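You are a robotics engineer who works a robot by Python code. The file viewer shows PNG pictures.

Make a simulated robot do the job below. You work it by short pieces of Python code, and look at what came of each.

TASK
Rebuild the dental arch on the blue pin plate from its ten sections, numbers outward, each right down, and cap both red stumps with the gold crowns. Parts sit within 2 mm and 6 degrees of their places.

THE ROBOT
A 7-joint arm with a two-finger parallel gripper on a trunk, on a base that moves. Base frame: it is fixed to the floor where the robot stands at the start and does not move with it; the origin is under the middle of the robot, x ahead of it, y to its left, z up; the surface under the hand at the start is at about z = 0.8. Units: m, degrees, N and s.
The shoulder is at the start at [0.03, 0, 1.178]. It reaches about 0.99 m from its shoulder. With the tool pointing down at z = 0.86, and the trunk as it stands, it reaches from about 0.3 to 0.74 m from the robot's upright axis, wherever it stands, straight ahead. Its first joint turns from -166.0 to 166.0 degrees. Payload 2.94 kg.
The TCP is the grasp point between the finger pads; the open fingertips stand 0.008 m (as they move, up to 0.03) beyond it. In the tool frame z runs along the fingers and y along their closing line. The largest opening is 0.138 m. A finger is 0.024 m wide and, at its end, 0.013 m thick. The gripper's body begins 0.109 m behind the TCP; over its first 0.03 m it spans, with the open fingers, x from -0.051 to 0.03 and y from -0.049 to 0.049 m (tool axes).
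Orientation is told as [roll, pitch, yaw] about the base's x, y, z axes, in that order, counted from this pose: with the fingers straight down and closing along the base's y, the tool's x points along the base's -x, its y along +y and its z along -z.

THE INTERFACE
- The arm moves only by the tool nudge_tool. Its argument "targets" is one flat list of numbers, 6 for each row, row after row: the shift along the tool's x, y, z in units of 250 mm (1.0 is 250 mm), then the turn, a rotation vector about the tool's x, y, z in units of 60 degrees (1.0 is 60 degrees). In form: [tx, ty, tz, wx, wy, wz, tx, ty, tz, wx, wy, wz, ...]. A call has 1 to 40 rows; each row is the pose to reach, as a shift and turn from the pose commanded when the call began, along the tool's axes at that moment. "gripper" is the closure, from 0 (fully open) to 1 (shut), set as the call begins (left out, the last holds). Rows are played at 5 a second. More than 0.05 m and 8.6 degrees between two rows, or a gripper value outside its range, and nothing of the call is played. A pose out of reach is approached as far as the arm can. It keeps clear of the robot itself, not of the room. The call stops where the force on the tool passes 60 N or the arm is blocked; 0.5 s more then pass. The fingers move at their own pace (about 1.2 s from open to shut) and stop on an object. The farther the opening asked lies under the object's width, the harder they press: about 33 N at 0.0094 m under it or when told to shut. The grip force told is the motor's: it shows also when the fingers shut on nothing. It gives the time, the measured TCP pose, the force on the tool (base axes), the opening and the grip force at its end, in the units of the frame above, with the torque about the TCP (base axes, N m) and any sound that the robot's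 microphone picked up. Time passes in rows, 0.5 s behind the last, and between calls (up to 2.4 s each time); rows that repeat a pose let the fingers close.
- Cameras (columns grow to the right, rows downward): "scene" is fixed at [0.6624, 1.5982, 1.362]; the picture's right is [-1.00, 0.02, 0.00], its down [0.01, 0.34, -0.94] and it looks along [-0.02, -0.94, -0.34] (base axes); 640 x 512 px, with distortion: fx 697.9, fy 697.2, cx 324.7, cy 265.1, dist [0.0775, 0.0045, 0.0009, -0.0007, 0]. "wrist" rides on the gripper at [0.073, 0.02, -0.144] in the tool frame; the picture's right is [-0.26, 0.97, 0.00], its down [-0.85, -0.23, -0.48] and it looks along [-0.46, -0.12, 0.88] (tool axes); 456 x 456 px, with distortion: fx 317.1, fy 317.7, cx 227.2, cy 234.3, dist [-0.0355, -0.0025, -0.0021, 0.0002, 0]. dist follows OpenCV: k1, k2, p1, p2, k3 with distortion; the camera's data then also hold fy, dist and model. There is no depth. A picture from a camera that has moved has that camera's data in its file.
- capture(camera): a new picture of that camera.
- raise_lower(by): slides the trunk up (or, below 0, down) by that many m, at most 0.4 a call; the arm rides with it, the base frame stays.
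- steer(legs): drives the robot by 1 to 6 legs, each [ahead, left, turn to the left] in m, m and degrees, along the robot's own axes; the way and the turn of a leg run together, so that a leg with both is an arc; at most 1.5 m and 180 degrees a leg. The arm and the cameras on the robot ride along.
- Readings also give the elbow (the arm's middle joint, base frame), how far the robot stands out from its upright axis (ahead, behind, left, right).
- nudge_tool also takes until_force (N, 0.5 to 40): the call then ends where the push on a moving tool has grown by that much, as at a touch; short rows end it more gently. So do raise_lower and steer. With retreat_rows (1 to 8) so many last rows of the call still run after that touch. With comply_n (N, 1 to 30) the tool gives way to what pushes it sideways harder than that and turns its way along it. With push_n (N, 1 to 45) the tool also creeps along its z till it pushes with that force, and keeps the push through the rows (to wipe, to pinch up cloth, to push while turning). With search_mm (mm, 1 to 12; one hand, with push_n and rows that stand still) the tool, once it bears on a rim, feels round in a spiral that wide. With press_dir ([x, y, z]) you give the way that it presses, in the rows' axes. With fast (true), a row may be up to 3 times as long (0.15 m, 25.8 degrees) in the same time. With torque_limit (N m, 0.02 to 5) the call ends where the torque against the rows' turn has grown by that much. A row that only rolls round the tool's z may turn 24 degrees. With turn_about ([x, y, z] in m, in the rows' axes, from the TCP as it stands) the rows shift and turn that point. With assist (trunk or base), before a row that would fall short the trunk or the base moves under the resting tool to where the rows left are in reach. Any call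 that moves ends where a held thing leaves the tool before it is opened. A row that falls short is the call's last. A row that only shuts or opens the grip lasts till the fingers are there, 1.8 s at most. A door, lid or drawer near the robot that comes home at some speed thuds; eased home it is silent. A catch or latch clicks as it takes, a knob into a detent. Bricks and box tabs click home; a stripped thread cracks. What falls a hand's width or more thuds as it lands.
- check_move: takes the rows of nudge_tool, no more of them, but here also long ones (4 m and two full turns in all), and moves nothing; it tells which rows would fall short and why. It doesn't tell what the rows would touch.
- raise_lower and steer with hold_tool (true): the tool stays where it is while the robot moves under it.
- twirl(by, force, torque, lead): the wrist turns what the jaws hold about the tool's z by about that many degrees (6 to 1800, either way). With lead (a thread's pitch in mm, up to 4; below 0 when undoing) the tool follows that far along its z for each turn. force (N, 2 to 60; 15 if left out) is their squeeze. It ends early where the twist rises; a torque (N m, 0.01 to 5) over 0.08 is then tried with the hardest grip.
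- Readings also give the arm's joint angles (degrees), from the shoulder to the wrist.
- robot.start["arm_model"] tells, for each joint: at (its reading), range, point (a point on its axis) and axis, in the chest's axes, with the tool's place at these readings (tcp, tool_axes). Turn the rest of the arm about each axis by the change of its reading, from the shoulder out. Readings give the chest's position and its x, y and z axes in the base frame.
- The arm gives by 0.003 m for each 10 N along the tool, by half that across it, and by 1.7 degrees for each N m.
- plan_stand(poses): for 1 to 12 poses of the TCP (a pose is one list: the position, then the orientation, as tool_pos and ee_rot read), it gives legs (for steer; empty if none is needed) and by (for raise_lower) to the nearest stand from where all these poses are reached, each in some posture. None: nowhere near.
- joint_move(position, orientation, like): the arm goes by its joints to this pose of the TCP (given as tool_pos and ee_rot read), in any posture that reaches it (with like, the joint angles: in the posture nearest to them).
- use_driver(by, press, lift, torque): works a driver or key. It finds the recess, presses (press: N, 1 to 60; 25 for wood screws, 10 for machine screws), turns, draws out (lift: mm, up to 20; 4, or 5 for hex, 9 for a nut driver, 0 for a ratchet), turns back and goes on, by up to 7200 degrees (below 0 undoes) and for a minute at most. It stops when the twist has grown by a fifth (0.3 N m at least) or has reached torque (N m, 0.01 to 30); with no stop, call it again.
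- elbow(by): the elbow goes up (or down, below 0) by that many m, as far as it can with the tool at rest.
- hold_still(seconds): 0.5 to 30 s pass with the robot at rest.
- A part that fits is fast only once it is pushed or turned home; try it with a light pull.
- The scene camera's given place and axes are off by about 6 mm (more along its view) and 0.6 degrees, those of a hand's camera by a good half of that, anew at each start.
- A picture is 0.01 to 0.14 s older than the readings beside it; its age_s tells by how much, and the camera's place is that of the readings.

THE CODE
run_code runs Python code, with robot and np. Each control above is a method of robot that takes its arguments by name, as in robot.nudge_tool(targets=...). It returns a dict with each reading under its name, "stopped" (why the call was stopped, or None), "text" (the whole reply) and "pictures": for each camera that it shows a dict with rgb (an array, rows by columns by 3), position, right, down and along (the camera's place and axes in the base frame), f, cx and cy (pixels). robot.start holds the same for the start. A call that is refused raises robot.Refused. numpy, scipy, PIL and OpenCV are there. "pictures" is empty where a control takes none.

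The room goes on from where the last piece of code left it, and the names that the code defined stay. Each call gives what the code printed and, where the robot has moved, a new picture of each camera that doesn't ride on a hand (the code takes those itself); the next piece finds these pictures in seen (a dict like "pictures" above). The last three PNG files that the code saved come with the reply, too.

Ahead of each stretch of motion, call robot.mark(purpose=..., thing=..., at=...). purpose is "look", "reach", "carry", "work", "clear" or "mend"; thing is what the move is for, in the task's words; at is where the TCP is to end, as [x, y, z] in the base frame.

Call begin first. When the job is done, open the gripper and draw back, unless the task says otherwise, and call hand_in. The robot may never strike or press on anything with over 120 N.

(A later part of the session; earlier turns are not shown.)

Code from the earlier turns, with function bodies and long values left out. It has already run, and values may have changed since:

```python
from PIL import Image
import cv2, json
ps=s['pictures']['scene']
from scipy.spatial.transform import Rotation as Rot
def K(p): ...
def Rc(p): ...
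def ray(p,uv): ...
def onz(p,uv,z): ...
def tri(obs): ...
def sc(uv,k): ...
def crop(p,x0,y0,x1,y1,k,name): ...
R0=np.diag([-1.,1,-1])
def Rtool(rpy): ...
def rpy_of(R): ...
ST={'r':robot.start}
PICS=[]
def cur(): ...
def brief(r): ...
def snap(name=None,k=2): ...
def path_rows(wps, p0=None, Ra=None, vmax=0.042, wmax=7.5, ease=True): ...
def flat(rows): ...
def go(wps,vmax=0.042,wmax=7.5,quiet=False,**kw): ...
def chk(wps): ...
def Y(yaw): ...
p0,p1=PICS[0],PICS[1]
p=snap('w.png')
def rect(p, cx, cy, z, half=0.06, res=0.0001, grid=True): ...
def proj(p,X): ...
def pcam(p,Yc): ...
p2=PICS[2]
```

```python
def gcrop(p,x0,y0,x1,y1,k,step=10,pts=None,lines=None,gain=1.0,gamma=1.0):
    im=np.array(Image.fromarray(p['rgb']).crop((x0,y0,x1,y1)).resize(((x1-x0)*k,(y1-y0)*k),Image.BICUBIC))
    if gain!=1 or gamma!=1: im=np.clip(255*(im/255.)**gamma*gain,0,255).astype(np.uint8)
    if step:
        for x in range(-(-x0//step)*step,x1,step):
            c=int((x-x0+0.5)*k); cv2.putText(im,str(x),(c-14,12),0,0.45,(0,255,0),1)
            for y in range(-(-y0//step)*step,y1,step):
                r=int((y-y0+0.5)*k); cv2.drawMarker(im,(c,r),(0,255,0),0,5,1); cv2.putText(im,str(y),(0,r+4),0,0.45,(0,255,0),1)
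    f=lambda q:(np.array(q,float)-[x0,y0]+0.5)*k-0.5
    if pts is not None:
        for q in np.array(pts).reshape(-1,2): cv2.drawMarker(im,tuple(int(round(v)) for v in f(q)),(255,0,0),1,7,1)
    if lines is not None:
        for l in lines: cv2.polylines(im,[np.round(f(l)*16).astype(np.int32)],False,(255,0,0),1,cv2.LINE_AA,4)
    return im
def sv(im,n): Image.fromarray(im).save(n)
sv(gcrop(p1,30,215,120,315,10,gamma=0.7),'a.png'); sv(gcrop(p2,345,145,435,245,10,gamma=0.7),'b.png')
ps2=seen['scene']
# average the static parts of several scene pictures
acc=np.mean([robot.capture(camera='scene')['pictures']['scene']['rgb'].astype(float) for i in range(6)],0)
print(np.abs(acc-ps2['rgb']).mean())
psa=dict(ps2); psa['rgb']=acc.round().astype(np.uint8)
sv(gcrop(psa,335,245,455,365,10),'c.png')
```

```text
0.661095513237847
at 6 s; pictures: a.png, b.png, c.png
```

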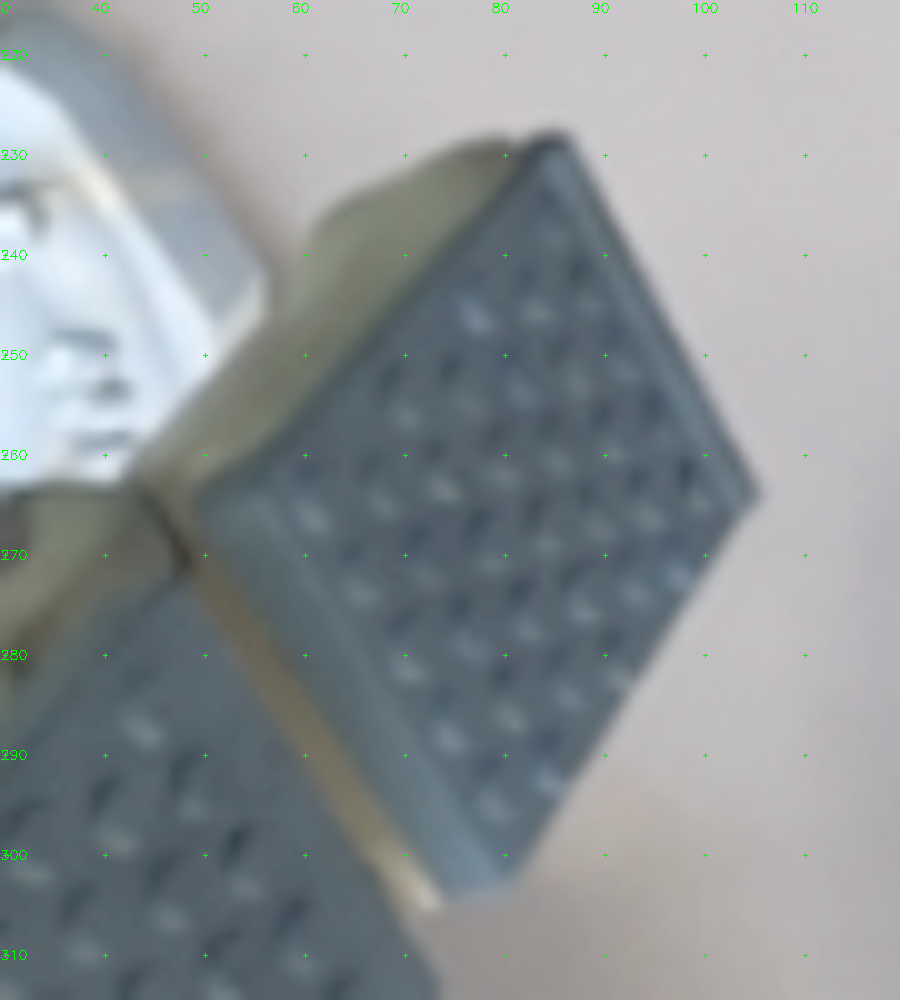

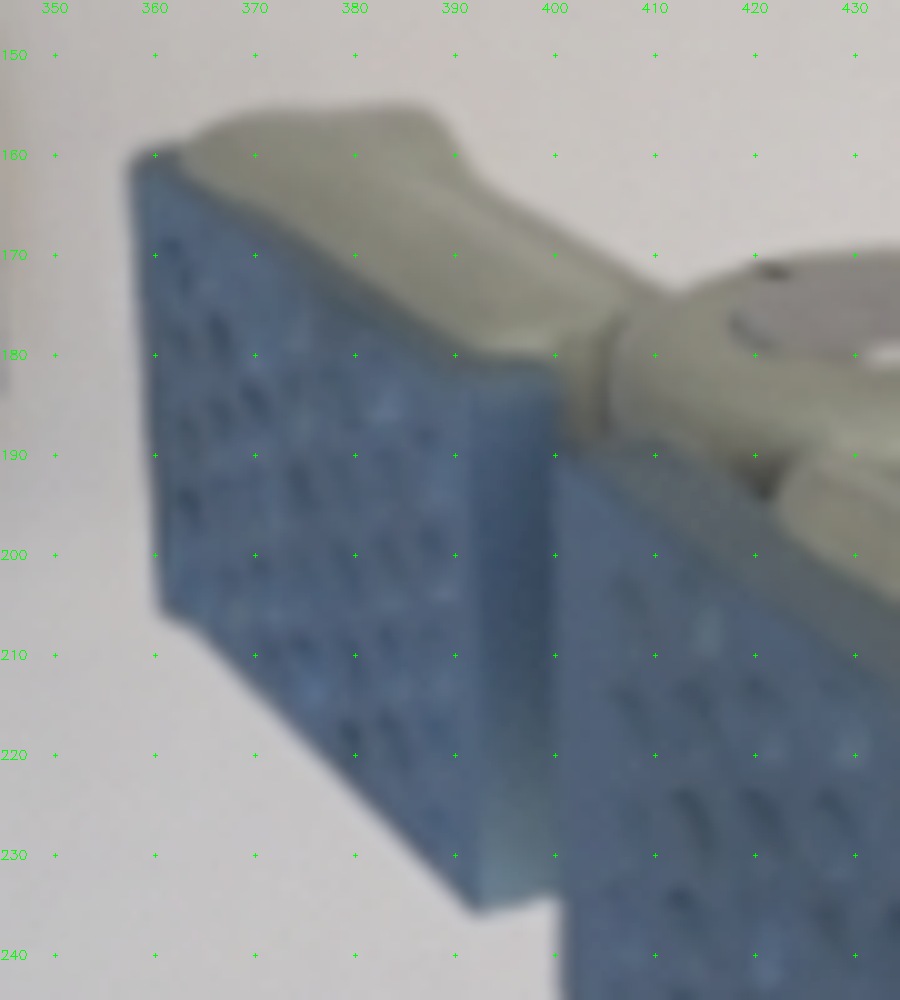

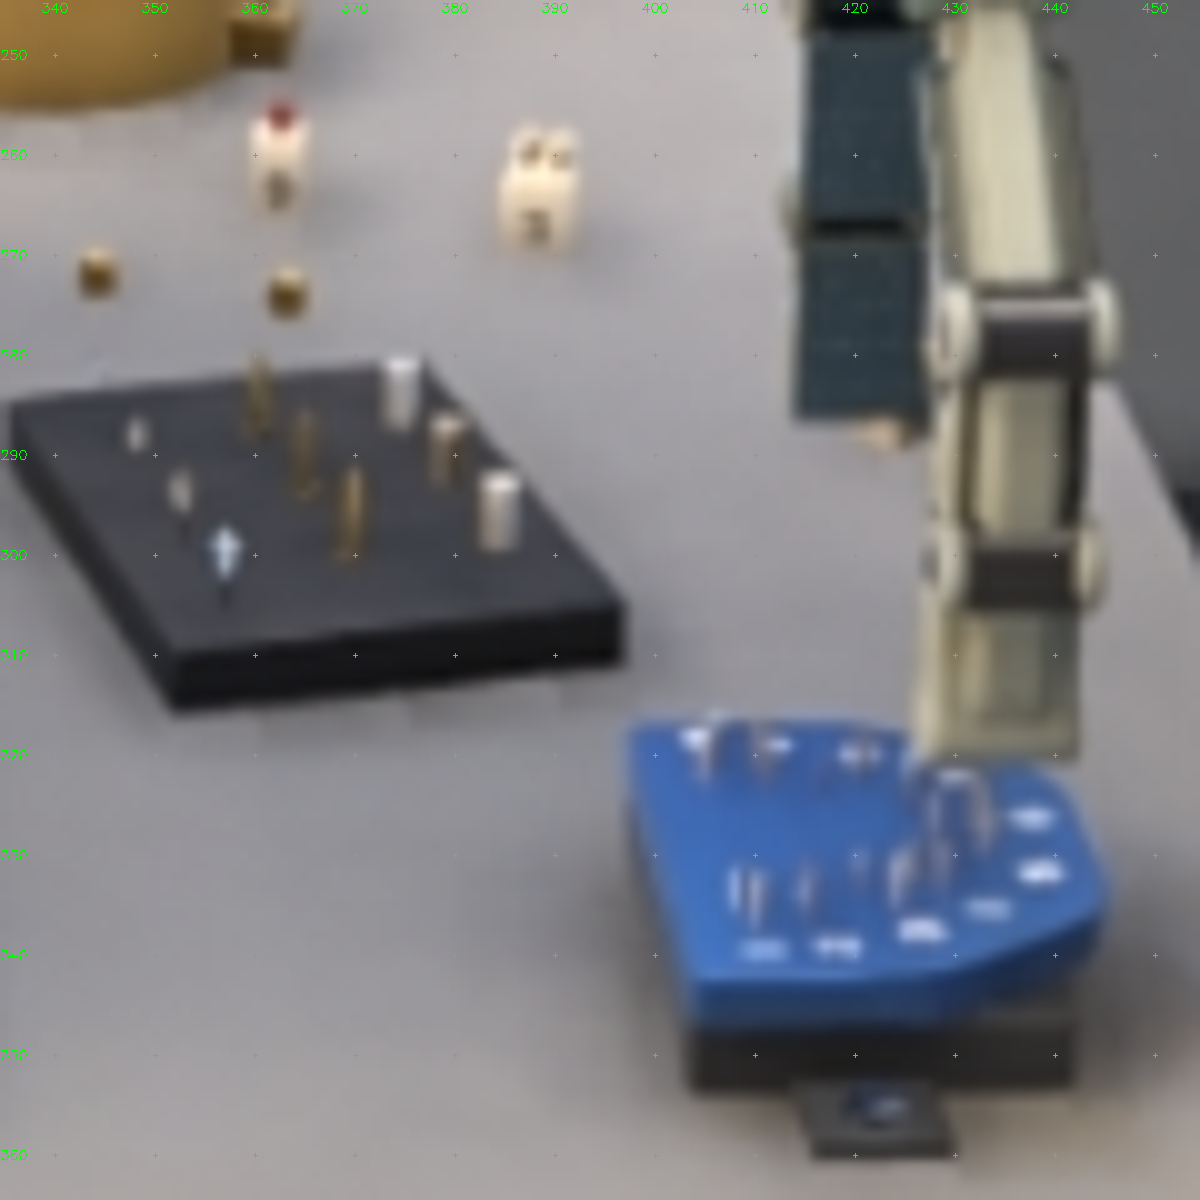

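```python
from scipy.optimize import least_squares
from scipy import ndimage as ndi
for p in PICS: print(p['tR'].T@(p['position']-p['tp']), Rot.from_matrix(p['tR'].T@Rc(p)).as_rotvec(degrees=True))
CT0=np.mean([p['tR'].T@(p['position']-p['tp']) for p in PICS],0)
CR0=Rot.from_matrix([p['tR'].T@Rc(p) for p in PICS]).mean().as_matrix()
def toolpose(p):
    R=Rc(p)@CR0.T; return p['position']-R@CT0,R
NUM0={1:(.4885,.5497),2:(.4757,.5483),3:(.4602,.5434),4:(.4467,.5356),5:(.435,.521),6:(.4325,.4992),7:(.4423,.4818),8:(.459,.470),9:(.474,.4646),10:(.487,.4624)}
def numcent(p,uv,r=7.5):
    im=p['rgb'].astype(float)[...,0]
    yy,xx=np.mgrid[:im.shape[0],:im.shape[1]]
    for it in range(3):
        m=(xx-uv[0])**2+(yy-uv[1])**2<r*r
        bg=np.percentile(im[m],25); w=np.clip(im-bg-20,0,None)*m
        uv=np.array([(w*xx).sum(),(w*yy).sum()])/w.sum()
    return uv
OBS=[] # (pic id or 's', name, uv, sigma)
for n,xy in NUM0.items(): OBS.append((2,'n%d'%n,numcent(p2,proj(p2,[*xy,0.824])[0]),0.2))
for n,uv in {1:(411,339.5),2:(418.2,339),3:(426.7,337.5),4:(433.3,335.3),5:(438.6,331.7),6:(437.7,326.2),7:(430.2,322.3),8:(420.5,319.8)}.items(): OBS.append(('s','n%d'%n,np.array(uv),0.4))
def add(i,n,uv,s=0.6): OBS.append((i,n,np.array(uv,float),s))
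add('s','c1',(344.3,271.8));add(1,'c1',(288.7,279.8));add('s','c2',(363.2,273.8));add(1,'c2',(294.6,250.4))
add('s','b',(362.6,256));add(1,'b',(239.8,268.2))
add(0,'58',sc((612,310),2));add(1,'58',sc((32,486),2))
add(0,'lab',sc((717,587),2));add(1,'lab',sc((209,795),2));add('s','lab',(312.3,209.3))
add(0,'cor',sc((418,232),2),1);add('s','cor',sc((1246,660),3),1)
add(0,'a',sc((544,533),2),1);add('s','a',sc((977,658),3),1)
add(2,'bolt',sc((663,347),2));add('s','bolt',(422,354.7),1)
add(2,'blk',sc((306,670),2),1);add('s','blk',(351.7,309.8))
add(1,'blk2',sc((743,568),2),1);add('s','blk2',(335.3,284.8))
add(1,'blk3',sc((699,450),2),1);add('s','blk3',(377,280.5))
add(2,'eas',sc((702,688),2),1.5);add('s','eas',sc((954,1072),3),1.5)
FW=[((0.012,-0.069,0.008),(86.2,227.2)),((-0.012,-0.069,0.008),(105.8,264)),((0.012,0.069,0.008),(357.3,160)),((-0.012,0.069,0.008),(360.5,206))]
FS=[(2,(-0.012,-0.069,0.008),(413.7,286.3)),(2,(-0.012,0.081,0.008),(426,320.5)),(2,(0.012,0.081,0.008),(442.3,320.5))]
CAL={'w':np.zeros(6),'s':np.zeros(6)}; DP={}; PT={}
def rv(v): return Rot.from_rotvec(v,degrees=True).as_matrix()
def mk(p,pos,R):
    q=dict(p); q['position']=pos; q['right'],q['down'],q['along']=R.T; return q
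def camtool(w=None):
    w=CAL['w'] if w is None else w
    return CT0+w[:3]/1000,rv(w[3:])@CR0
def cam(i,w=None,d=None,s=None):
    if isinstance(i,str):
        s=CAL['s'] if s is None else s
        return mk(ps,ps['position']+s[:3]/1000,rv(s[3:])@Rc(ps))
    p=PICS[i]; d=DP.get(i,np.zeros(6)) if d is None else d
    t,R=toolpose(p); t=t+d[:3]/1000; R=rv(d[3:])@R
    ct,cR=camtool(w); q=mk(p,t+R@ct,R@cR); q['tp']=t; q['tR']=R; return q
def tcam(i=0): return mk(PICS[i],*camtool())
def BA(verbose=True):
    names=sorted({o[1] for o in OBS}); names=[n for n in names if sum(o[1]==n for o in OBS)>1]
    ids=sorted({o[0] for o in OBS if o[0]!='s'})
    for n in names:
        if n not in PT: PT[n]=tri([(cam(o[0]),o[2]) for o in OBS if o[1]==n])[0]
    x0=np.r_[CAL['w'],CAL['s'],np.concatenate([DP.get(i,np.zeros(6)) for i in ids]),np.concatenate([PT[n]*1000 for n in names])]
    G={i:[o for o in OBS if o[0]==i and o[1] in names] for i in ids+['s']}
    GI={i:([names.index(o[1]) for o in g],np.array([o[2] for o in g]).reshape(-1,2),np.array([o[3] for o in g])) for i,g in G.items()}
    def f(x):
        w=x[:6];s=x[6:12];D=x[12:12+6*len(ids)].reshape(-1,6);X=x[12+6*len(ids):].reshape(-1,3)/1000
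        r=[w/[2.5,2.5,2.5,.3,.3,.3],s/[5,9,5,.5,.5,.5],(D/[.35,.35,.35,.1,.1,.1]).ravel()]
        C={i:cam(i,w,D[k]) for k,i in enumerate(ids)}; C['s']=cam('s',s=s)
        for i,(ix,uv,sg) in GI.items(): r.append(((proj(C[i],X[ix])-uv)/sg[:,None]).ravel())
        r.append(((proj(mk(PICS[0],*camtool(w)),[a for a,b in FW])-[b for a,b in FW])/1.0).ravel())
        for i,a,b in FS: r.append((proj(C['s'],C[i]['tp']+C[i]['tR']@a)[0]-b)/0.7)
        return np.concatenate(r)
    so=least_squares(f,x0,loss='soft_l1',f_scale=2); x=so.x
    CAL['w']=x[:6];CAL['s']=x[6:12]
    for k,i in enumerate(ids): DP[i]=x[12+6*k:18+6*k]
    for k,n in enumerate(names): PT[n]=x[12+6*len(ids)+3*k:][:3]/1000
    sd=np.sqrt(np.diag(np.linalg.inv(so.jac.T@so.jac)))
    print('cost',so.cost,len(so.fun)-len(x),'w',x[:6].round(2),'sd',sd[:6].round(2),'s',x[6:12].round(2))
    if verbose:
        for i in ids: print(i,DP[i].round(2))
        for o in OBS:
            if o[1] in names:
                e=proj(cam(o[0]),PT[o[1]])[0]-o[2]
                if np.linalg.norm(e)>2.5*o[3]: print('out',o[0],o[1],e.round(2))
        print('fing',(proj(tcam(),[a for a,b in FW])-[b for a,b in FW]).round(1).tolist())
print(proj(tcam(),[a for a,b in FW])-[b for a,b in FW])
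BA()
for n in PT: print(n,PT[n])
```

```text
[ 0.0726  0.0204 -0.1444] [-19.9229 -25.9013 102.8009]
[ 0.0733  0.0189 -0.1469] [-19.9276 -25.9819 102.8957]
[ 0.0722  0.0201 -0.1461] [-19.8168 -25.9454 102.827 ]
[[14.6211  5.2786]
 [13.1976  3.368 ]
 [-3.1203  7.9205]
 [-2.7284  4.5312]]
cost 15.807215952538938 36 w [-6.68  0.59  8.47 -0.05 -0.21 -0.43] sd [0.75 0.84 0.67 0.22 0.26 0.17] s [ 1.32 -0.42 -8.55  0.89 -0.46 -0.32]
0 [ 0.02 -0.04  0.03 -0.01 -0.02 -0.02]
1 [ 0.05  0.03 -0.03  0.02  0.    0.01]
2 [-0.08  0.01  0.03  0.01  0.   -0.02]
fing [[0.4, 0.4], [0.7, 0.9], [-0.5, -0.2], [-0.4, -0.2]]
58 [ 0.4443 -0.1156  0.8131]
a [ 0.6108 -0.1939  0.8125]
b [0.5371 0.1226 0.8199]
blk [0.58   0.3961 0.8111]
blk2 [0.6057 0.2707 0.812 ]
blk3 [0.5178 0.2504 0.8116]
bolt [0.4748 0.5666 0.8044]
c1 [0.5813 0.1746 0.8027]
c2 [0.541  0.1883 0.8025]
cor [ 0.3657 -0.2292  0.7964]
eas [0.6474 0.5679 0.8037]
lab [ 0.6469 -0.0798  0.8743]
n1 [0.4911 0.5498 0.8243]
n2 [0.4788 0.5483 0.8242]
n3 [0.4641 0.5433 0.8244]
n4 [0.4513 0.5356 0.8243]
n5 [0.4401 0.5219 0.8243]
n6 [0.4377 0.5009 0.8245]
n7 [0.4478 0.4843 0.8244]
n8 [0.4631 0.4731 0.8243]
at 6 s; pictures: none, as the robot has not moved
```

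```python
S=cam('s')
for n,uv in dict(a=(977,668),b=(1088,795),c=(1167,807),d=(1273,865),e=(611,862),f=(530,1138),g=(531,1195),h=(446,1190),i=(288,1245),easel1=(607,1082),easel2=(952,1078),easel3=(958,805),box1=(573,1375),box2=(826,1370),card1=(520,770),card2=(700,780),edge1=(1246,660),edge2=(1660,1530),far1=(505,730),far2=(30,1530),case=(520,1035),pink=(400,1300)).items():
    print(n,onz(S,sc(uv,3),0.8)[0])
def ony(p,uv,y):
    d=ray(p,uv); o=np.array(p['position']); return o+d*((y-o[1])/d[:,1])[:,None]
print('easel top',ony(S,sc((650,625),3),0.56),ony(S,sc((739,457),3),0.145),'box top',ony(S,sc((566,1235),3),0.82))
print('d',onz(cam(1),(358.3,136.3),0.826),'c',onz(cam(1),(251.3,221),0.826))
# commanded pose so far
CMD=[np.array([0.3772,-0.2115,1.1018]),R0.copy()]
def advance(row):
    CMD[0]=CMD[0]+CMD[1]@np.array(row[:3])*0.25; CMD[1]=CMD[1]@rv(np.array(row[3:])*60)
for i,wp in enumerate([None,[([0.40,0.14,0.98],Y(0))],[([0.455,0.495,0.875],Y(0))]]):
    if wp: advance(path_rows(wp,PICS[i-1]['tp'],PICS[i-1]['tR'])[-1])
    t,R=toolpose(PICS[i]); print(CMD[0],rpy_of(CMD[1]),'cam',t,rpy_of(R),'read',PICS[i]['tp'])
for P in ([0.87,0.63],[0.91,0.67],[0.97,0.71],[0.97,0.5],[0.97,0.3],[1.02,0.3],[0.97,0.1],[0.9,-0.2],[0.9,0.5],[0.5,0.8],[0.5,1.1]):
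    print(P,robot.plan_stand(poses=[P+[0.85,0,0,0]])['text'].replace('\n',' '))
```

```text
a [ 0.6113 -0.2061  0.8   ]
b [0.538  0.1242 0.8   ]
c [0.4817 0.1525 0.8   ]
d [0.422 0.268 0.8  ]
e [0.8798 0.2399 0.8   ]
f [0.8714 0.6207 0.8   ]
g [0.8613 0.6774 0.8   ]
h [0.9045 0.6702 0.8   ]
i [0.9691 0.7158 0.8   ]
easel1 [0.8395 0.5613 0.8   ]
easel2 [0.6493 0.5661 0.8   ]
easel3 [0.6363 0.1405 0.8   ]
box1 [0.8181 0.8258 0.8   ]
box2 [0.7091 0.8278 0.8   ]
card1 [0.9756 0.0461 0.8   ]
card2 [0.8334 0.0761 0.8   ]
edge1 [ 0.3669 -0.2169  0.8   ]
edge2 [0.3845 0.9387 0.8   ]
far1 [ 1.0046 -0.0526  0.8   ]
far2 [1.0118 0.9103 0.8   ]
case [0.8972 0.5016 0.8   ]
pink [0.9055 0.765  0.8   ]
easel top [[0.8002 0.56   1.0607]] [[0.7857 0.145  1.0635]] box top [[0.8175 0.82   0.8659]]
d [[0.4205 0.2613 0.826 ]] c [[0.4789 0.1487 0.826 ]]
[ 0.3772 -0.2115  1.1018] [0. 0. 0.] cam [ 0.3776 -0.2109  1.0994] [-0.066  -0.0015  0.1512] read [ 0.3775 -0.2116  1.1008]
[0.4003 0.1403 0.9816] [ 0.1     0.0002 -0.1   ] cam [0.3994 0.1408 0.9811] [-0.191  -0.0465  0.0418] read [0.3999 0.1417 0.98  ]
[0.4566 0.4939 0.8785] [ 0.3     0.0007 -0.2   ] cam [0.4578 0.4934 0.8774] [0.157  0.0478 0.0073] read [0.4574 0.4932 0.8771]
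[0.87, 0.63] legs: [[0.225, 0.525, 0.0]] by: 0.0
[0.91, 0.67] legs: [[0.3, 0.675, 0.0]] by: -0.3
[0.97, 0.71] legs: None by: None
[0.97, 0.5] legs: None by: None
[0.97, 0.3] legs: None by: None
[1.02, 0.3] legs: None by: None
[0.97, 0.1] legs: None by: None
[0.9, -0.2] legs: None by: None
[0.9, 0.5] legs: [[0.225, 0.45, 0.0]] by: 0.0
[0.5, 0.8] legs: [[0.225, 0.3, 0.0]] by: 0.0
[0.5, 1.1] legs: [[0.225, 0.6, 0.0]] by: 0.0
at 6 s; pictures: scene
```

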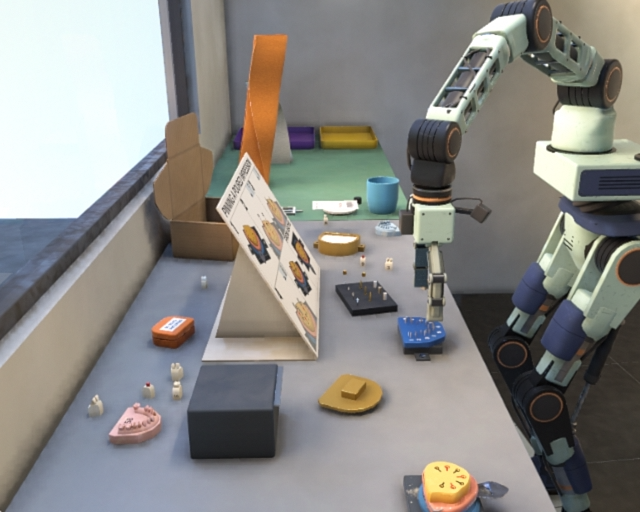

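```python
LOG=[]
def play(rows,quiet=False,**kw):
    assert len(rows)<=40,len(rows)
    r=robot.nudge_tool(targets=flat(rows),**kw); ST['r']=r; LOG.append(r)
    if r['stopped'] or any(k in kw for k in('push_n','comply_n')):
        CMD[0]=np.array(r['tool_pos'],float)
        if 'comply_n' in kw or np.abs(np.array(rows[-1][3:])).max()*60>0.5: CMD[1]=Rtool(r['ee_rot'])
    else: advance(rows[-1])
    if not quiet: brief(r); print('read-cmd mm',((np.array(r['tool_pos'])-CMD[0])*1000).round(1))
    return r
def go(wps,vmax=0.042,wmax=7.5,hold=0,**kw):
    rows=path_rows(wps,CMD[0],CMD[1],vmax=vmax,wmax=wmax)
    return play(rows+[rows[-1]]*hold,**kw)
def chk(wps):
    rows=path_rows(wps,CMD[0],CMD[1]); r=robot.check_move(targets=flat(rows[:40])); print(len(rows),'rows:',r['text']); return r
def G(w): return float(np.clip(1-w/0.138,0,1))
_snap=snap
def snap(name=None,k=2):
    p=_snap(name,k); p['cmd']=(CMD[0].copy(),CMD[1].copy()); return p
robot.mark(purpose='reach',thing='section 8',at=[0.421,0.262,0.84])
go([([0.443,0.41,0.885],Y(13))],gripper=G(0.045))
snap('a.png')
go([([0.4205,0.262,0.875],Y(36))])
p=snap('b.png')
sv(gcrop(p,190,140,300,250,10),'c.png')
```

```text
{'stopped': None, 'time_s': 7.0, 'tool_pos': [0.4418, 0.41, 0.8845], 'ee_rot': [0.3, 0.0, 13.1], 'force': [0.2, -0.1, 0.4], 'wrist_torque': [-0.07, 0.01, -0.01], 'gripper_width': 0.0446, 'grasp_force': 0.1, 'joint angles': [-38.1, 52.3, 10.4, 81.9, -11.0, 46.7, 38.9]}
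["joints allow a turn about the tool's z of: [170.0, -240.0]"]
read-cmd mm [-1.2  0.  -0.5]
pic 3
{'stopped': None, 'time_s': 8.6, 'tool_pos': [0.4201, 0.2618, 0.8748], 'ee_rot': [0.1, 0.1, 36.1], 'force': [-0.3, -0.1, 0.2], 'wrist_torque': [-0.03, 0.02, 0.01], 'gripper_width': 0.0446, 'grasp_force': 0.0, 'joint angles': [-21.1, 41.9, 15.9, 108.2, -19.6, 32.6, 13.7]}
["joints allow a turn about the tool's z of: [220.0, -220.0]"]
read-cmd mm [-0.4 -0.2 -0.2]
pic 4
at 9 s; pictures: scene, a.png, b.png, c.png
```

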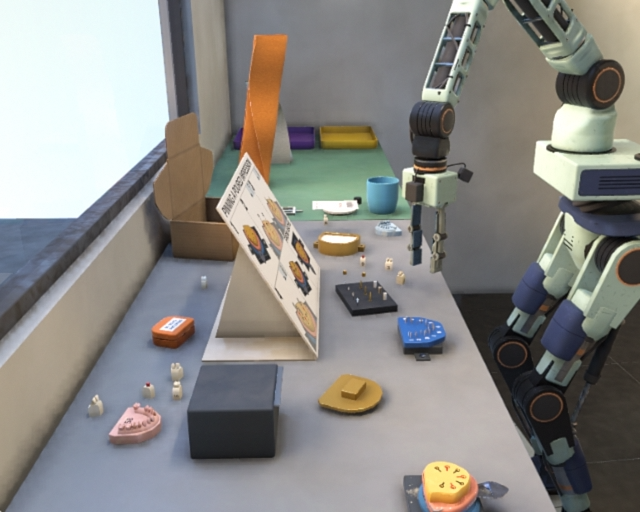

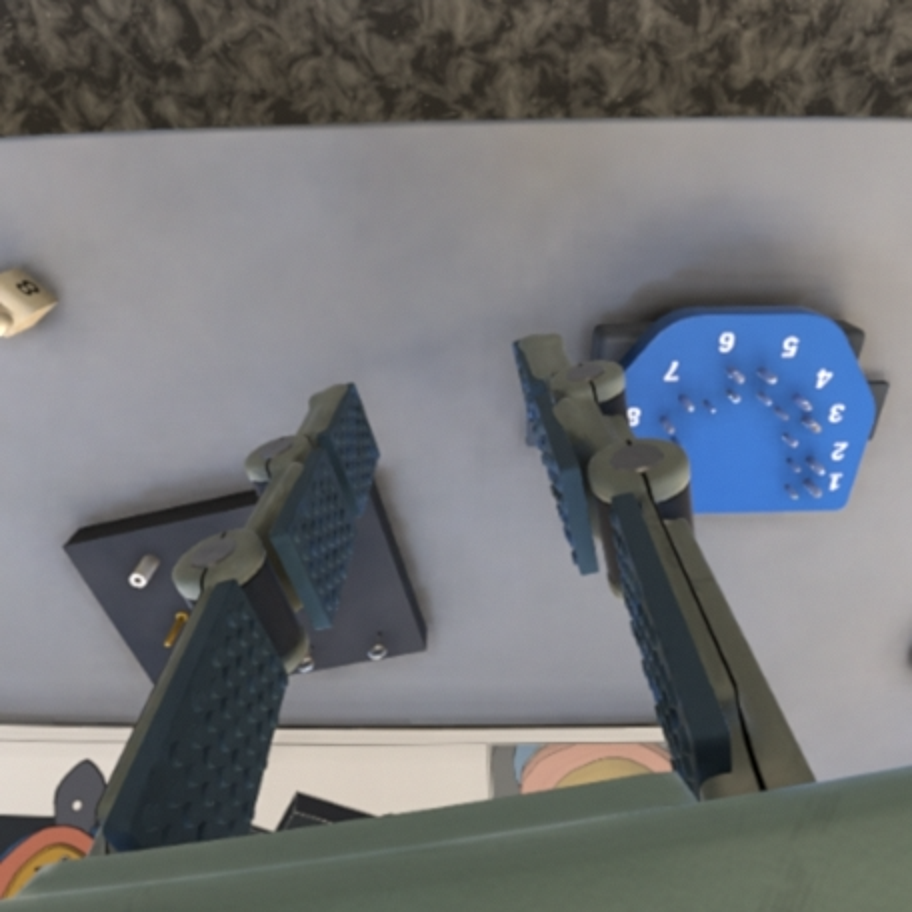

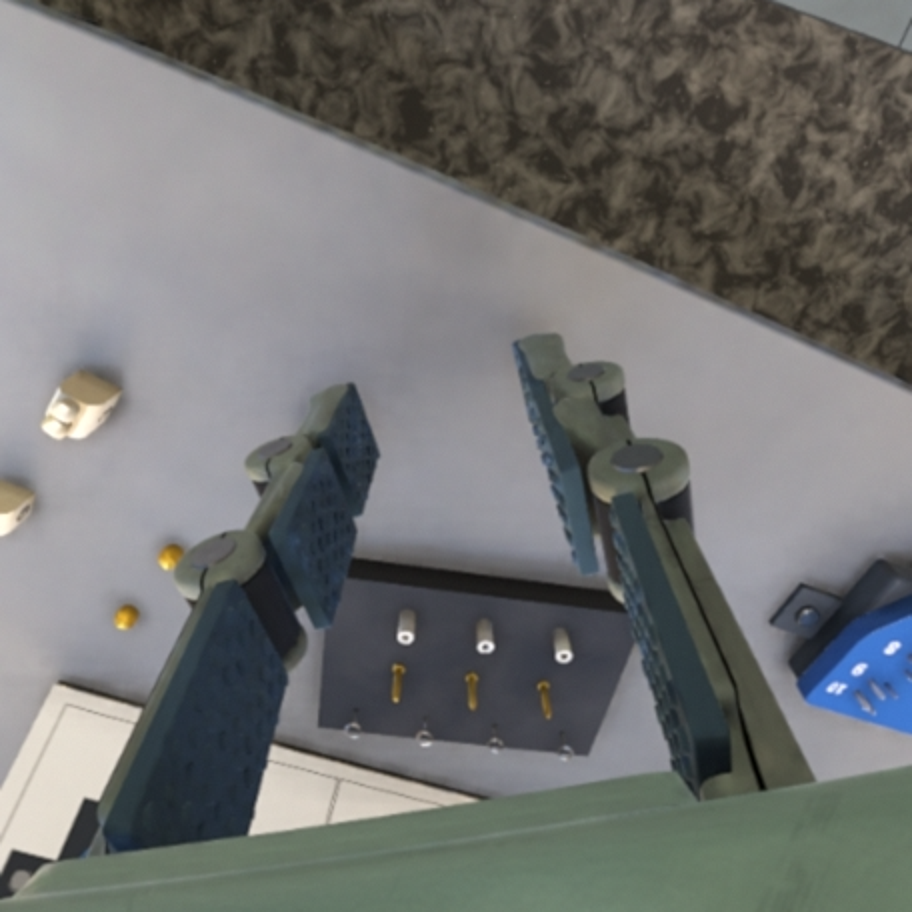

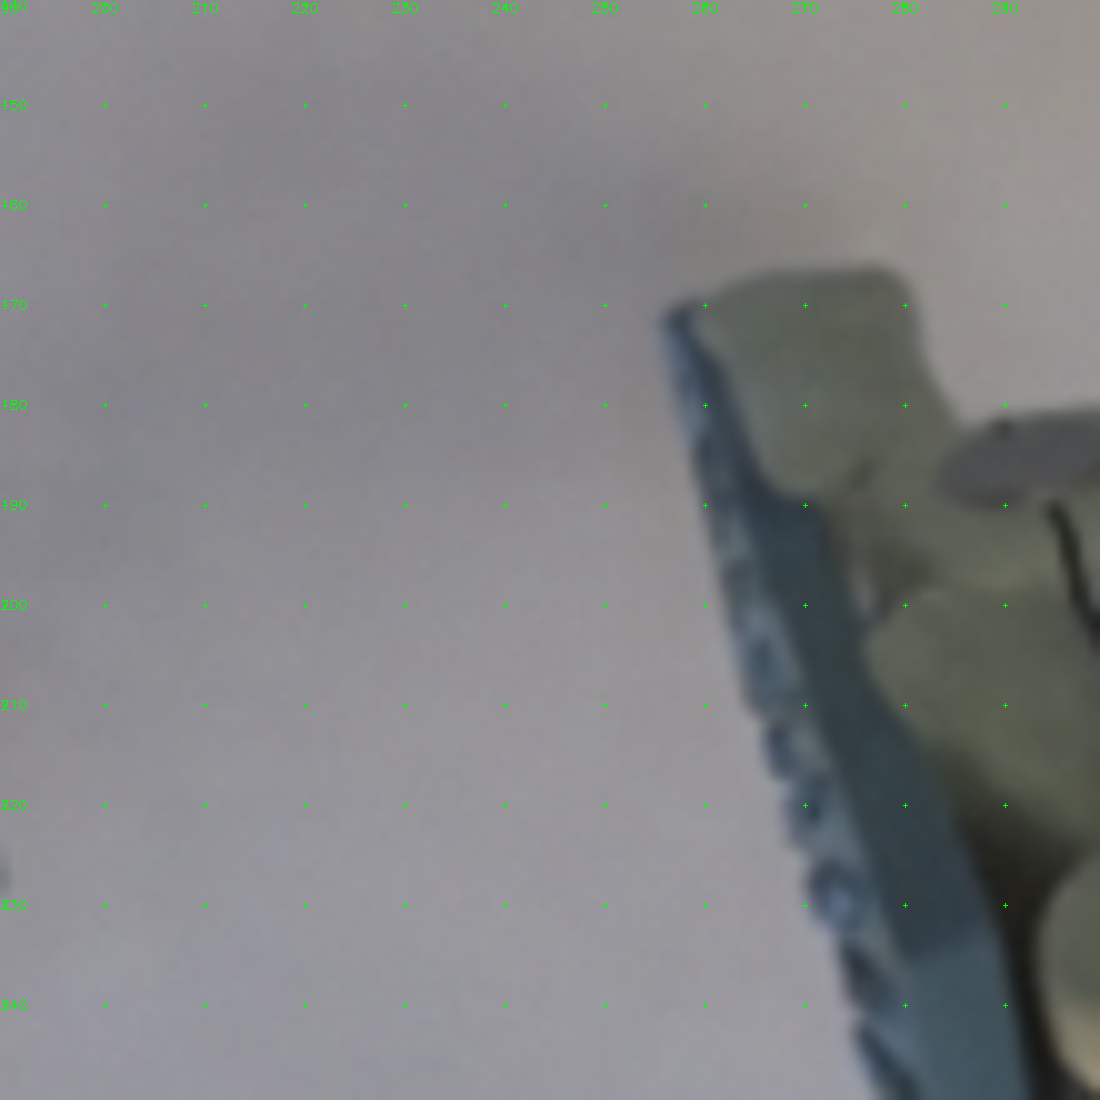

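```python
ps4=seen['scene']
sv(np.hstack([gcrop(ps,370,235,450,305,9),gcrop(ps4,370,235,450,305,9)]),'a.png')
print(onz(cam(3),(27,150),0.8),onz(cam(3),(8,134),0.8),onz(cam('s'),(401,283.5),0.8))
print(proj(cam(4),[[0.42,0.262,0.81],[0.462,0.235,0.81]]))
sv(gcrop(PICS[3],0,120,60,180,14),'b.png')
sv(gcrop(PICS[4],100,170,210,320,8,gamma=0.7),'c.png')
for r in LOG: print(r['text'])
```

```text
[[0.4224 0.2752 0.8   ]] [[0.411  0.2654 0.8   ]] [[0.466  0.2411 0.8   ]]
[[222.2964 178.7096]
 [164.8807 219.0653]]
time_s: 7.0
tool_pos: [0.4418, 0.41, 0.8845]
ee_rot: [0.3, 0.0, 13.1]
force: [0.2, -0.1, 0.4]
wrist_torque: [-0.07, 0.01, -0.01]
gripper_width: 0.0446
grasp_force: 0.1
joint angles: [-38.1, 52.3, 10.4, 81.9, -11.0, 46.7, 38.9]
elbow: [0.2684, 0.193, 1.3713]
joints allow a turn about the tool's z of: [170.0, -240.0]
trunk travel left (down, up): [-0.398, 0.056]
robot x, y, heading: [0.0014, 0.0009, 0.2]
stands out: [0.496, 0.283, 0.463, 0.283]
chest position: [-0.0003, -0.0001, 1.1778]
chest axes: [[1.0, 0.0, 0.0], [0.0, 1.0, -0.0002], [0.0, 0.0002, 1.0]]
time_s: 8.6
tool_pos: [0.4201, 0.2618, 0.8748]
ee_rot: [0.1, 0.1, 36.1]
force: [-0.3, -0.1, 0.2]
wrist_torque: [-0.03, 0.02, 0.01]
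gripper_width: 0.0446
grasp_force: 0.0
joint angles: [-21.1, 41.9, 15.9, 108.2, -19.6, 32.6, 13.7]
elbow: [0.2717, 0.1048, 1.422]
joints allow a turn about the tool's z of: [220.0, -220.0]
trunk travel left (down, up): [-0.398, 0.056]
robot x, y, heading: [0.0014, 0.0009, 0.2]
stands out: [0.474, 0.283, 0.318, 0.283]
chest position: [-0.0003, -0.0003, 1.1781]
chest axes: [[1.0, 0.0, 0.0], [0.0, 1.0, 0.0], [0.0, 0.0, 1.0]]
at 9 s; pictures: a.png, b.png, c.png
```

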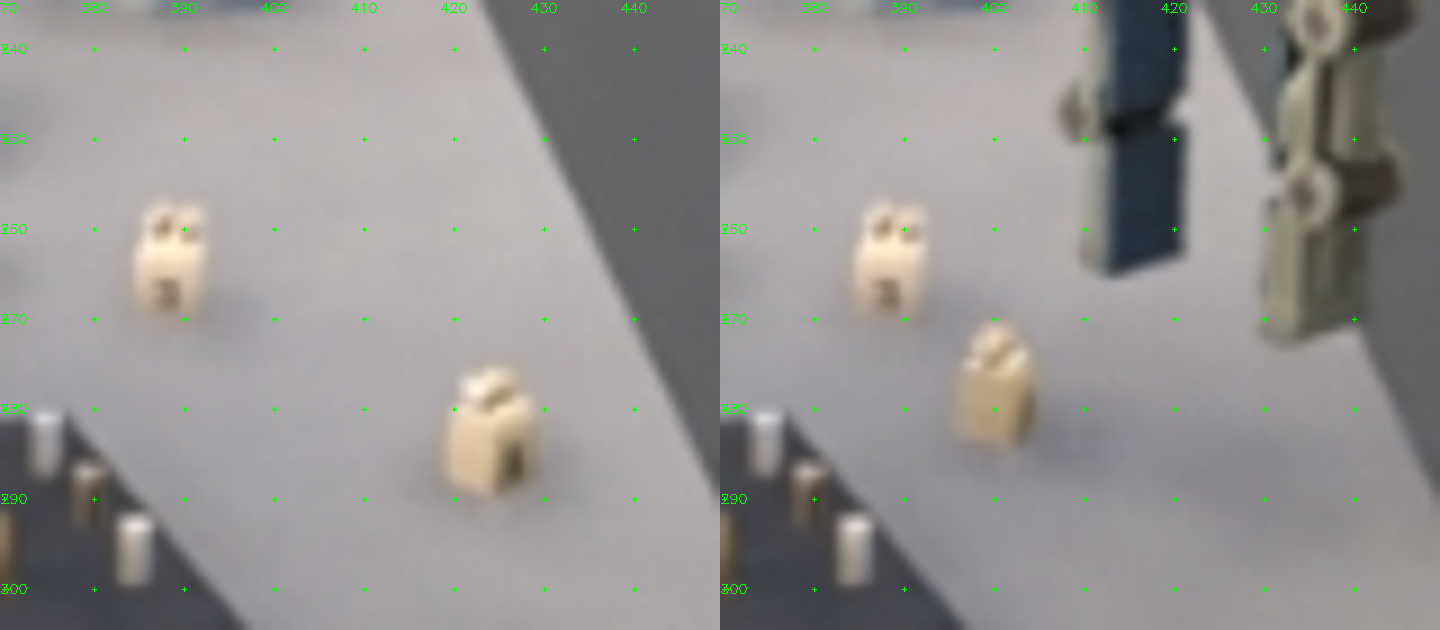

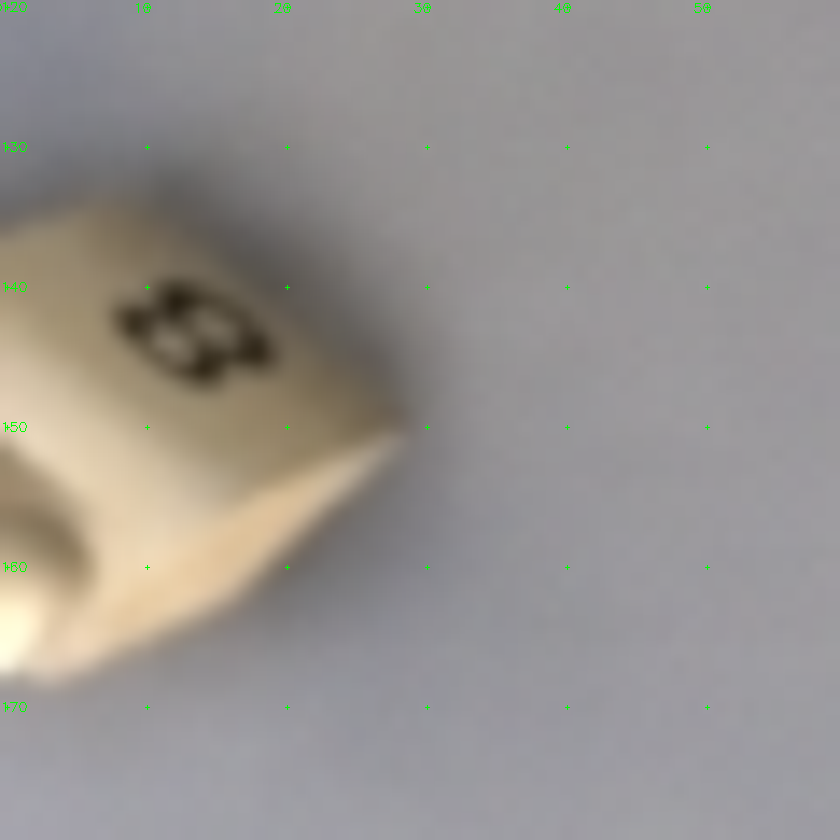

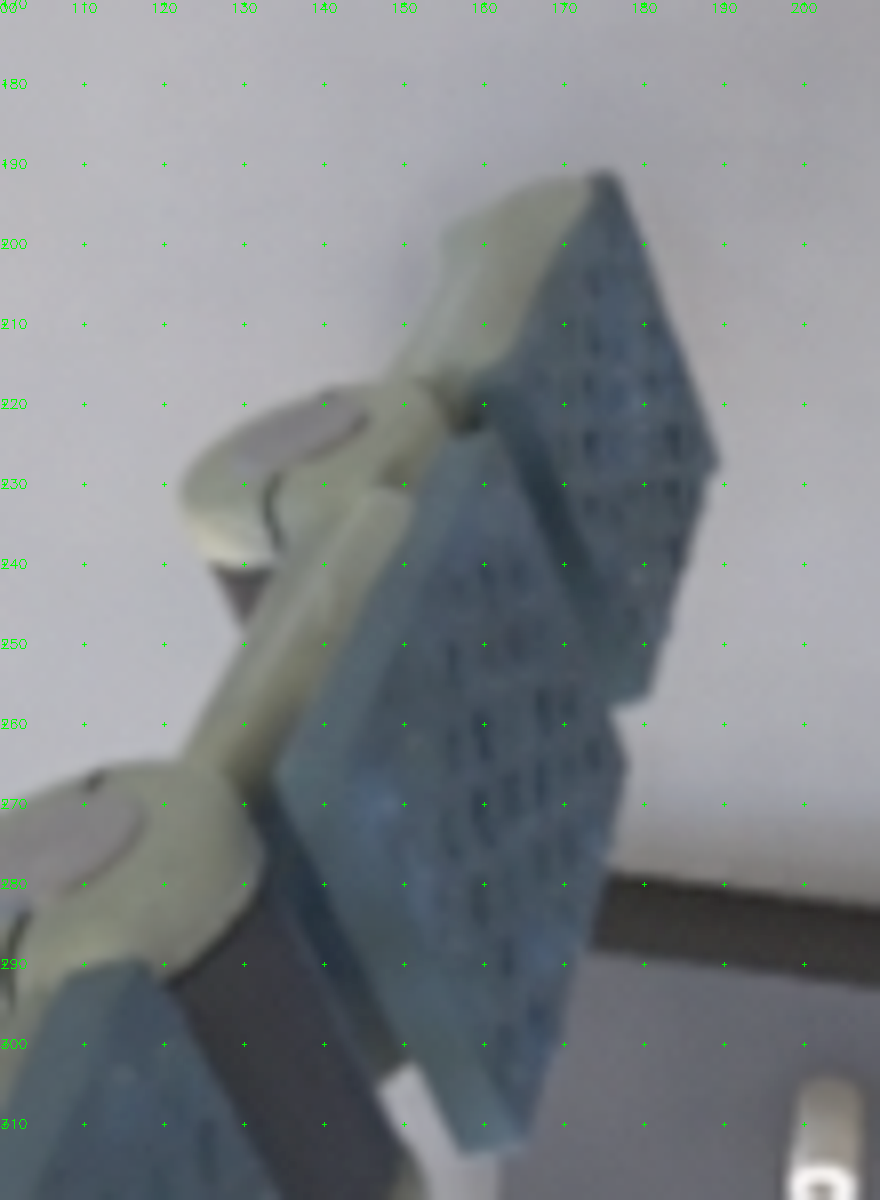

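```python
robot.mark(purpose='reach',thing='section 8',at=[0.467,0.238,0.84])
go([([0.467,0.238,0.866],Y(65))])
p=snap('b.png')
sv(gcrop(p,170,140,290,250,10),'c.png')
```

```text
{'stopped': None, 'time_s': 10.0, 'tool_pos': [0.4668, 0.2375, 0.8659], 'ee_rot': [0.0, 0.1, 64.9], 'force': [0.6, -0.3, -0.6], 'wrist_torque': [0.01, -0.01, -0.02], 'gripper_width': 0.0446, 'grasp_force': 0.1, 'joint angles': [-11.6, 47.0, 22.3, 102.1, -28.0, 36.6, -14.5]}
["joints allow a turn about the tool's z of: [250.0, -180.0]"]
read-cmd mm [-0.2 -0.5 -0.1]
pic 5
at 10 s; pictures: scene, b.png, c.png
```

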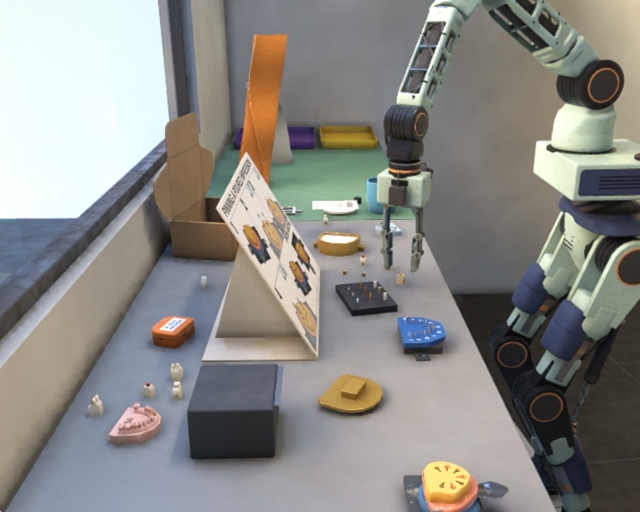

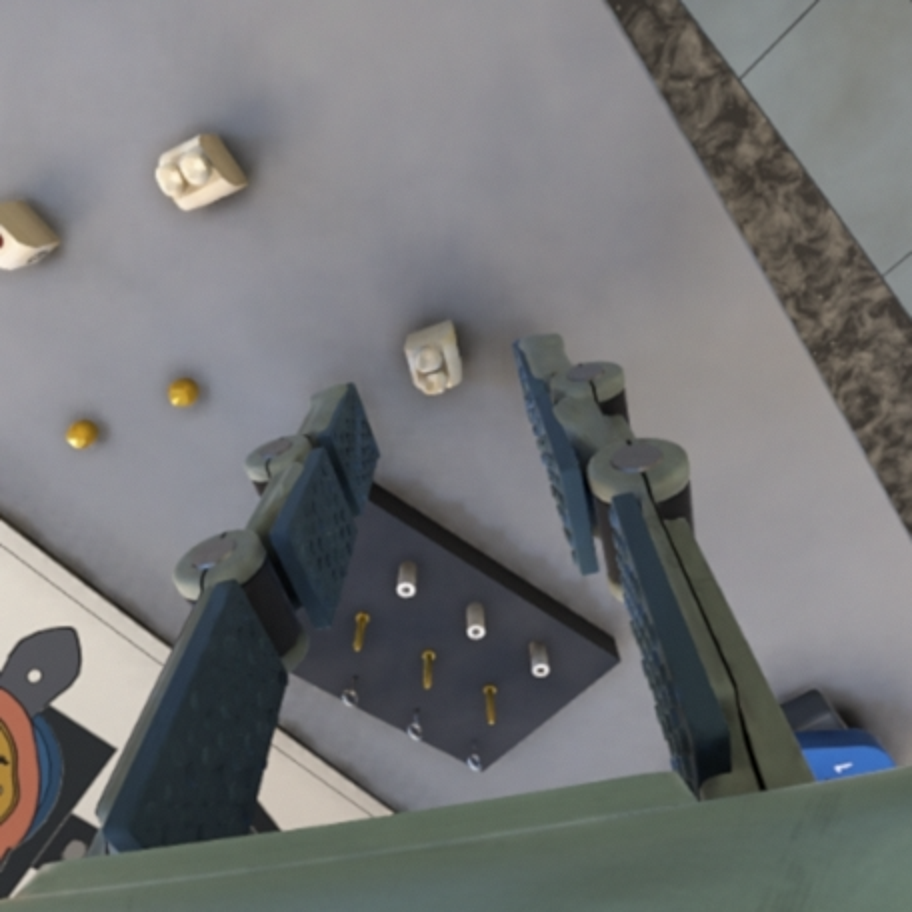

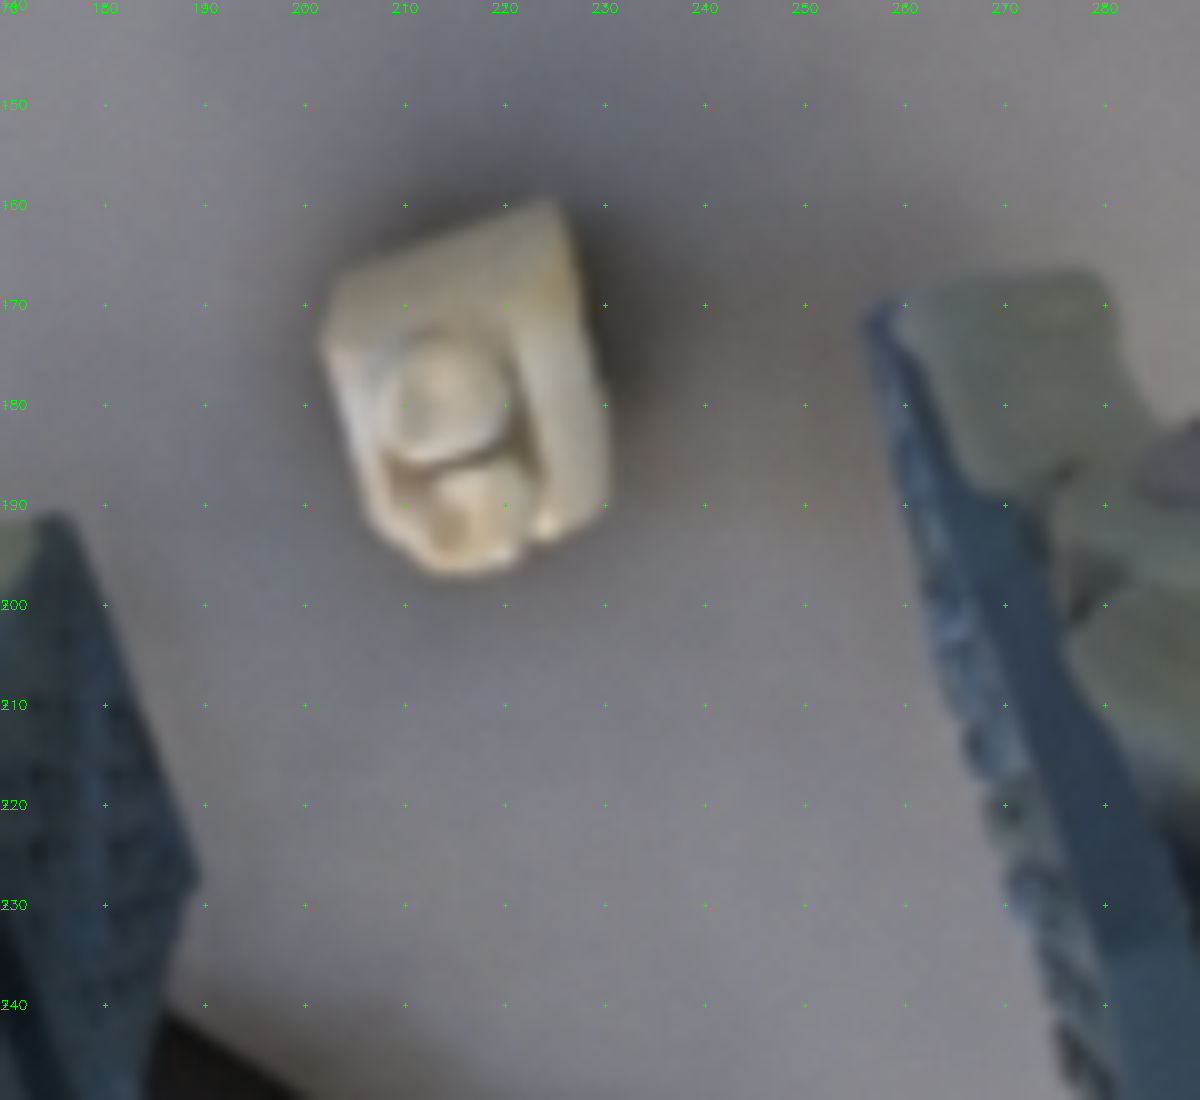

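```python
sv(np.hstack([gcrop(PICS[4],15,175,70,230,13),gcrop(PICS[5],72,58,127,113,13)]),'a.png')
sv(gcrop(PICS[3],305,145,445,265,10),'b.png')
sv(gcrop(PICS[2],185,135,330,260,10),'c.png')
def blob(p,uv,r,fn):
    im=fn(p['rgb'].astype(float)); yy,xx=np.mgrid[:im.shape[0],:im.shape[1]]; uv=np.array(uv,float)
    for it in range(5):
        m=np.clip(r+0.5-np.hypot(xx-uv[0],yy-uv[1]),0,1); v=im[m>0.5]; lo,hi=np.percentile(v,15),np.percentile(v,98)
        w=np.clip((im-lo)/(hi-lo)-0.25,0,0.4)*m
        uv=np.array([(w*xx).sum(),(w*yy).sum()])/w.sum()
    return uv
gold=lambda a:(a[...,0]-a[...,2])/(a.sum(-1)+60)
dark=lambda a:-a.sum(-1)
OBS=[o for o in OBS if o[1] not in('c1','c2') or o[0]=='s']
for i,n,uv,r in [(1,'c1',(288.7,279.8),8),(1,'c2',(294.6,250.4),8),(4,'c1',(62.5,308.5),10),(5,'c1',(41,217),12),(5,'c2',(91,196),12)]:
    u=blob(PICS[i],uv,r,gold); add(i,n,u,0.4); print(i,n,u)
for i,n,uv in [(4,'s1',(405,637)),(4,'s2',(485,647)),(4,'s3',(564,657)),(5,'s1',(406,590)),(5,'s2',(476,631)),(5,'s3',(541,670)),(3,'s3',(138,580))]:
    u=blob(PICS[i],sc(uv,2),2.6,dark); add(i,n,u,0.25); print(i,n,u,sc(uv,2))
for i,ns,r in [(3,range(1,8),7),(4,[8,9,10],6),(5,[1],6.5)]:
    for n in ns:
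        X=PT.get('n%d'%n)
        if X is None: X=onz(cam(2),[o[2] for o in OBS if o[0]==2 and o[1]=='n%d'%n][0],0.8243)[0]
        u0=proj(cam(i),X)[0]; u=numcent(PICS[i],numcent(PICS[i],u0,r),r); print(i,n,u,u-u0); add(i,'n%d'%n,u,0.2)
```

```text
1 c1 [288.6836 279.4358]
1 c2 [294.4571 250.1683]
4 c1 [ 62.6833 308.0128]
5 c1 [ 41.049  216.2575]
5 c2 [ 91.2945 195.683 ]
4 s1 [202.0241 318.6437] [202.25 318.25]
4 s2 [242.1435 324.1353] [242.25 323.25]
4 s3 [281.6068 327.7704] [281.75 328.25]
5 s1 [202.6575 294.6262] [202.75 294.75]
5 s2 [237.4457 315.4937] [237.75 315.25]
5 s3 [269.9357 334.7388] [270.25 334.75]
3 s3 [ 68.3046 289.7109] [ 68.75 289.75]
3 1 [416.7702 240.0145] [ 0.5493 -1.0772]
3 2 [419.0557 225.0375] [ 0.6817 -0.9985]
3 3 [417.4965 206.1059] [ 0.6351 -0.9744]
3 4 [411.1221 188.5837] [ 0.7773 -1.0623]
3 5 [394.6153 173.0219] [ 0.9269 -0.9171]
3 6 [362.9569 170.5535] [ 0.6758 -0.7999]
3 7 [335.4371 185.9106] [ 0.9263 -0.9649]
4 8 [445.6452 323.4907] [ 0.0614 -0.3657]
4 9 [429.1048 334.1985] [ 0.3153 -0.5589]
4 10 [417.722  343.5332] [ 0.2855 -0.4816]
code8:16: RuntimeWarning: invalid value encountered in divide
  uv=np.array([(w*xx).sum(),(w*yy).sum()])/w.sum()
Traceback (most recent call last):
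  File "code13", line 23, in <module>
    u0=proj(cam(i),X)[0]; u=numcent(PICS[i],numcent(PICS[i],u0,r),r); print(i,n,u,u-u0); add(i,'n%d'%n,u,0.2)
                                            ~~~~~~~^^^^^^^^^^^^^^
  File "code8", line 15, in numcent
    bg=np.percentile(im[m],25); w=np.clip(im-bg-20,0,None)*m
IndexError: index -1 is out of bounds for axis 0 with size 0
at 10 s; pictures: a.png, b.png, c.png
```

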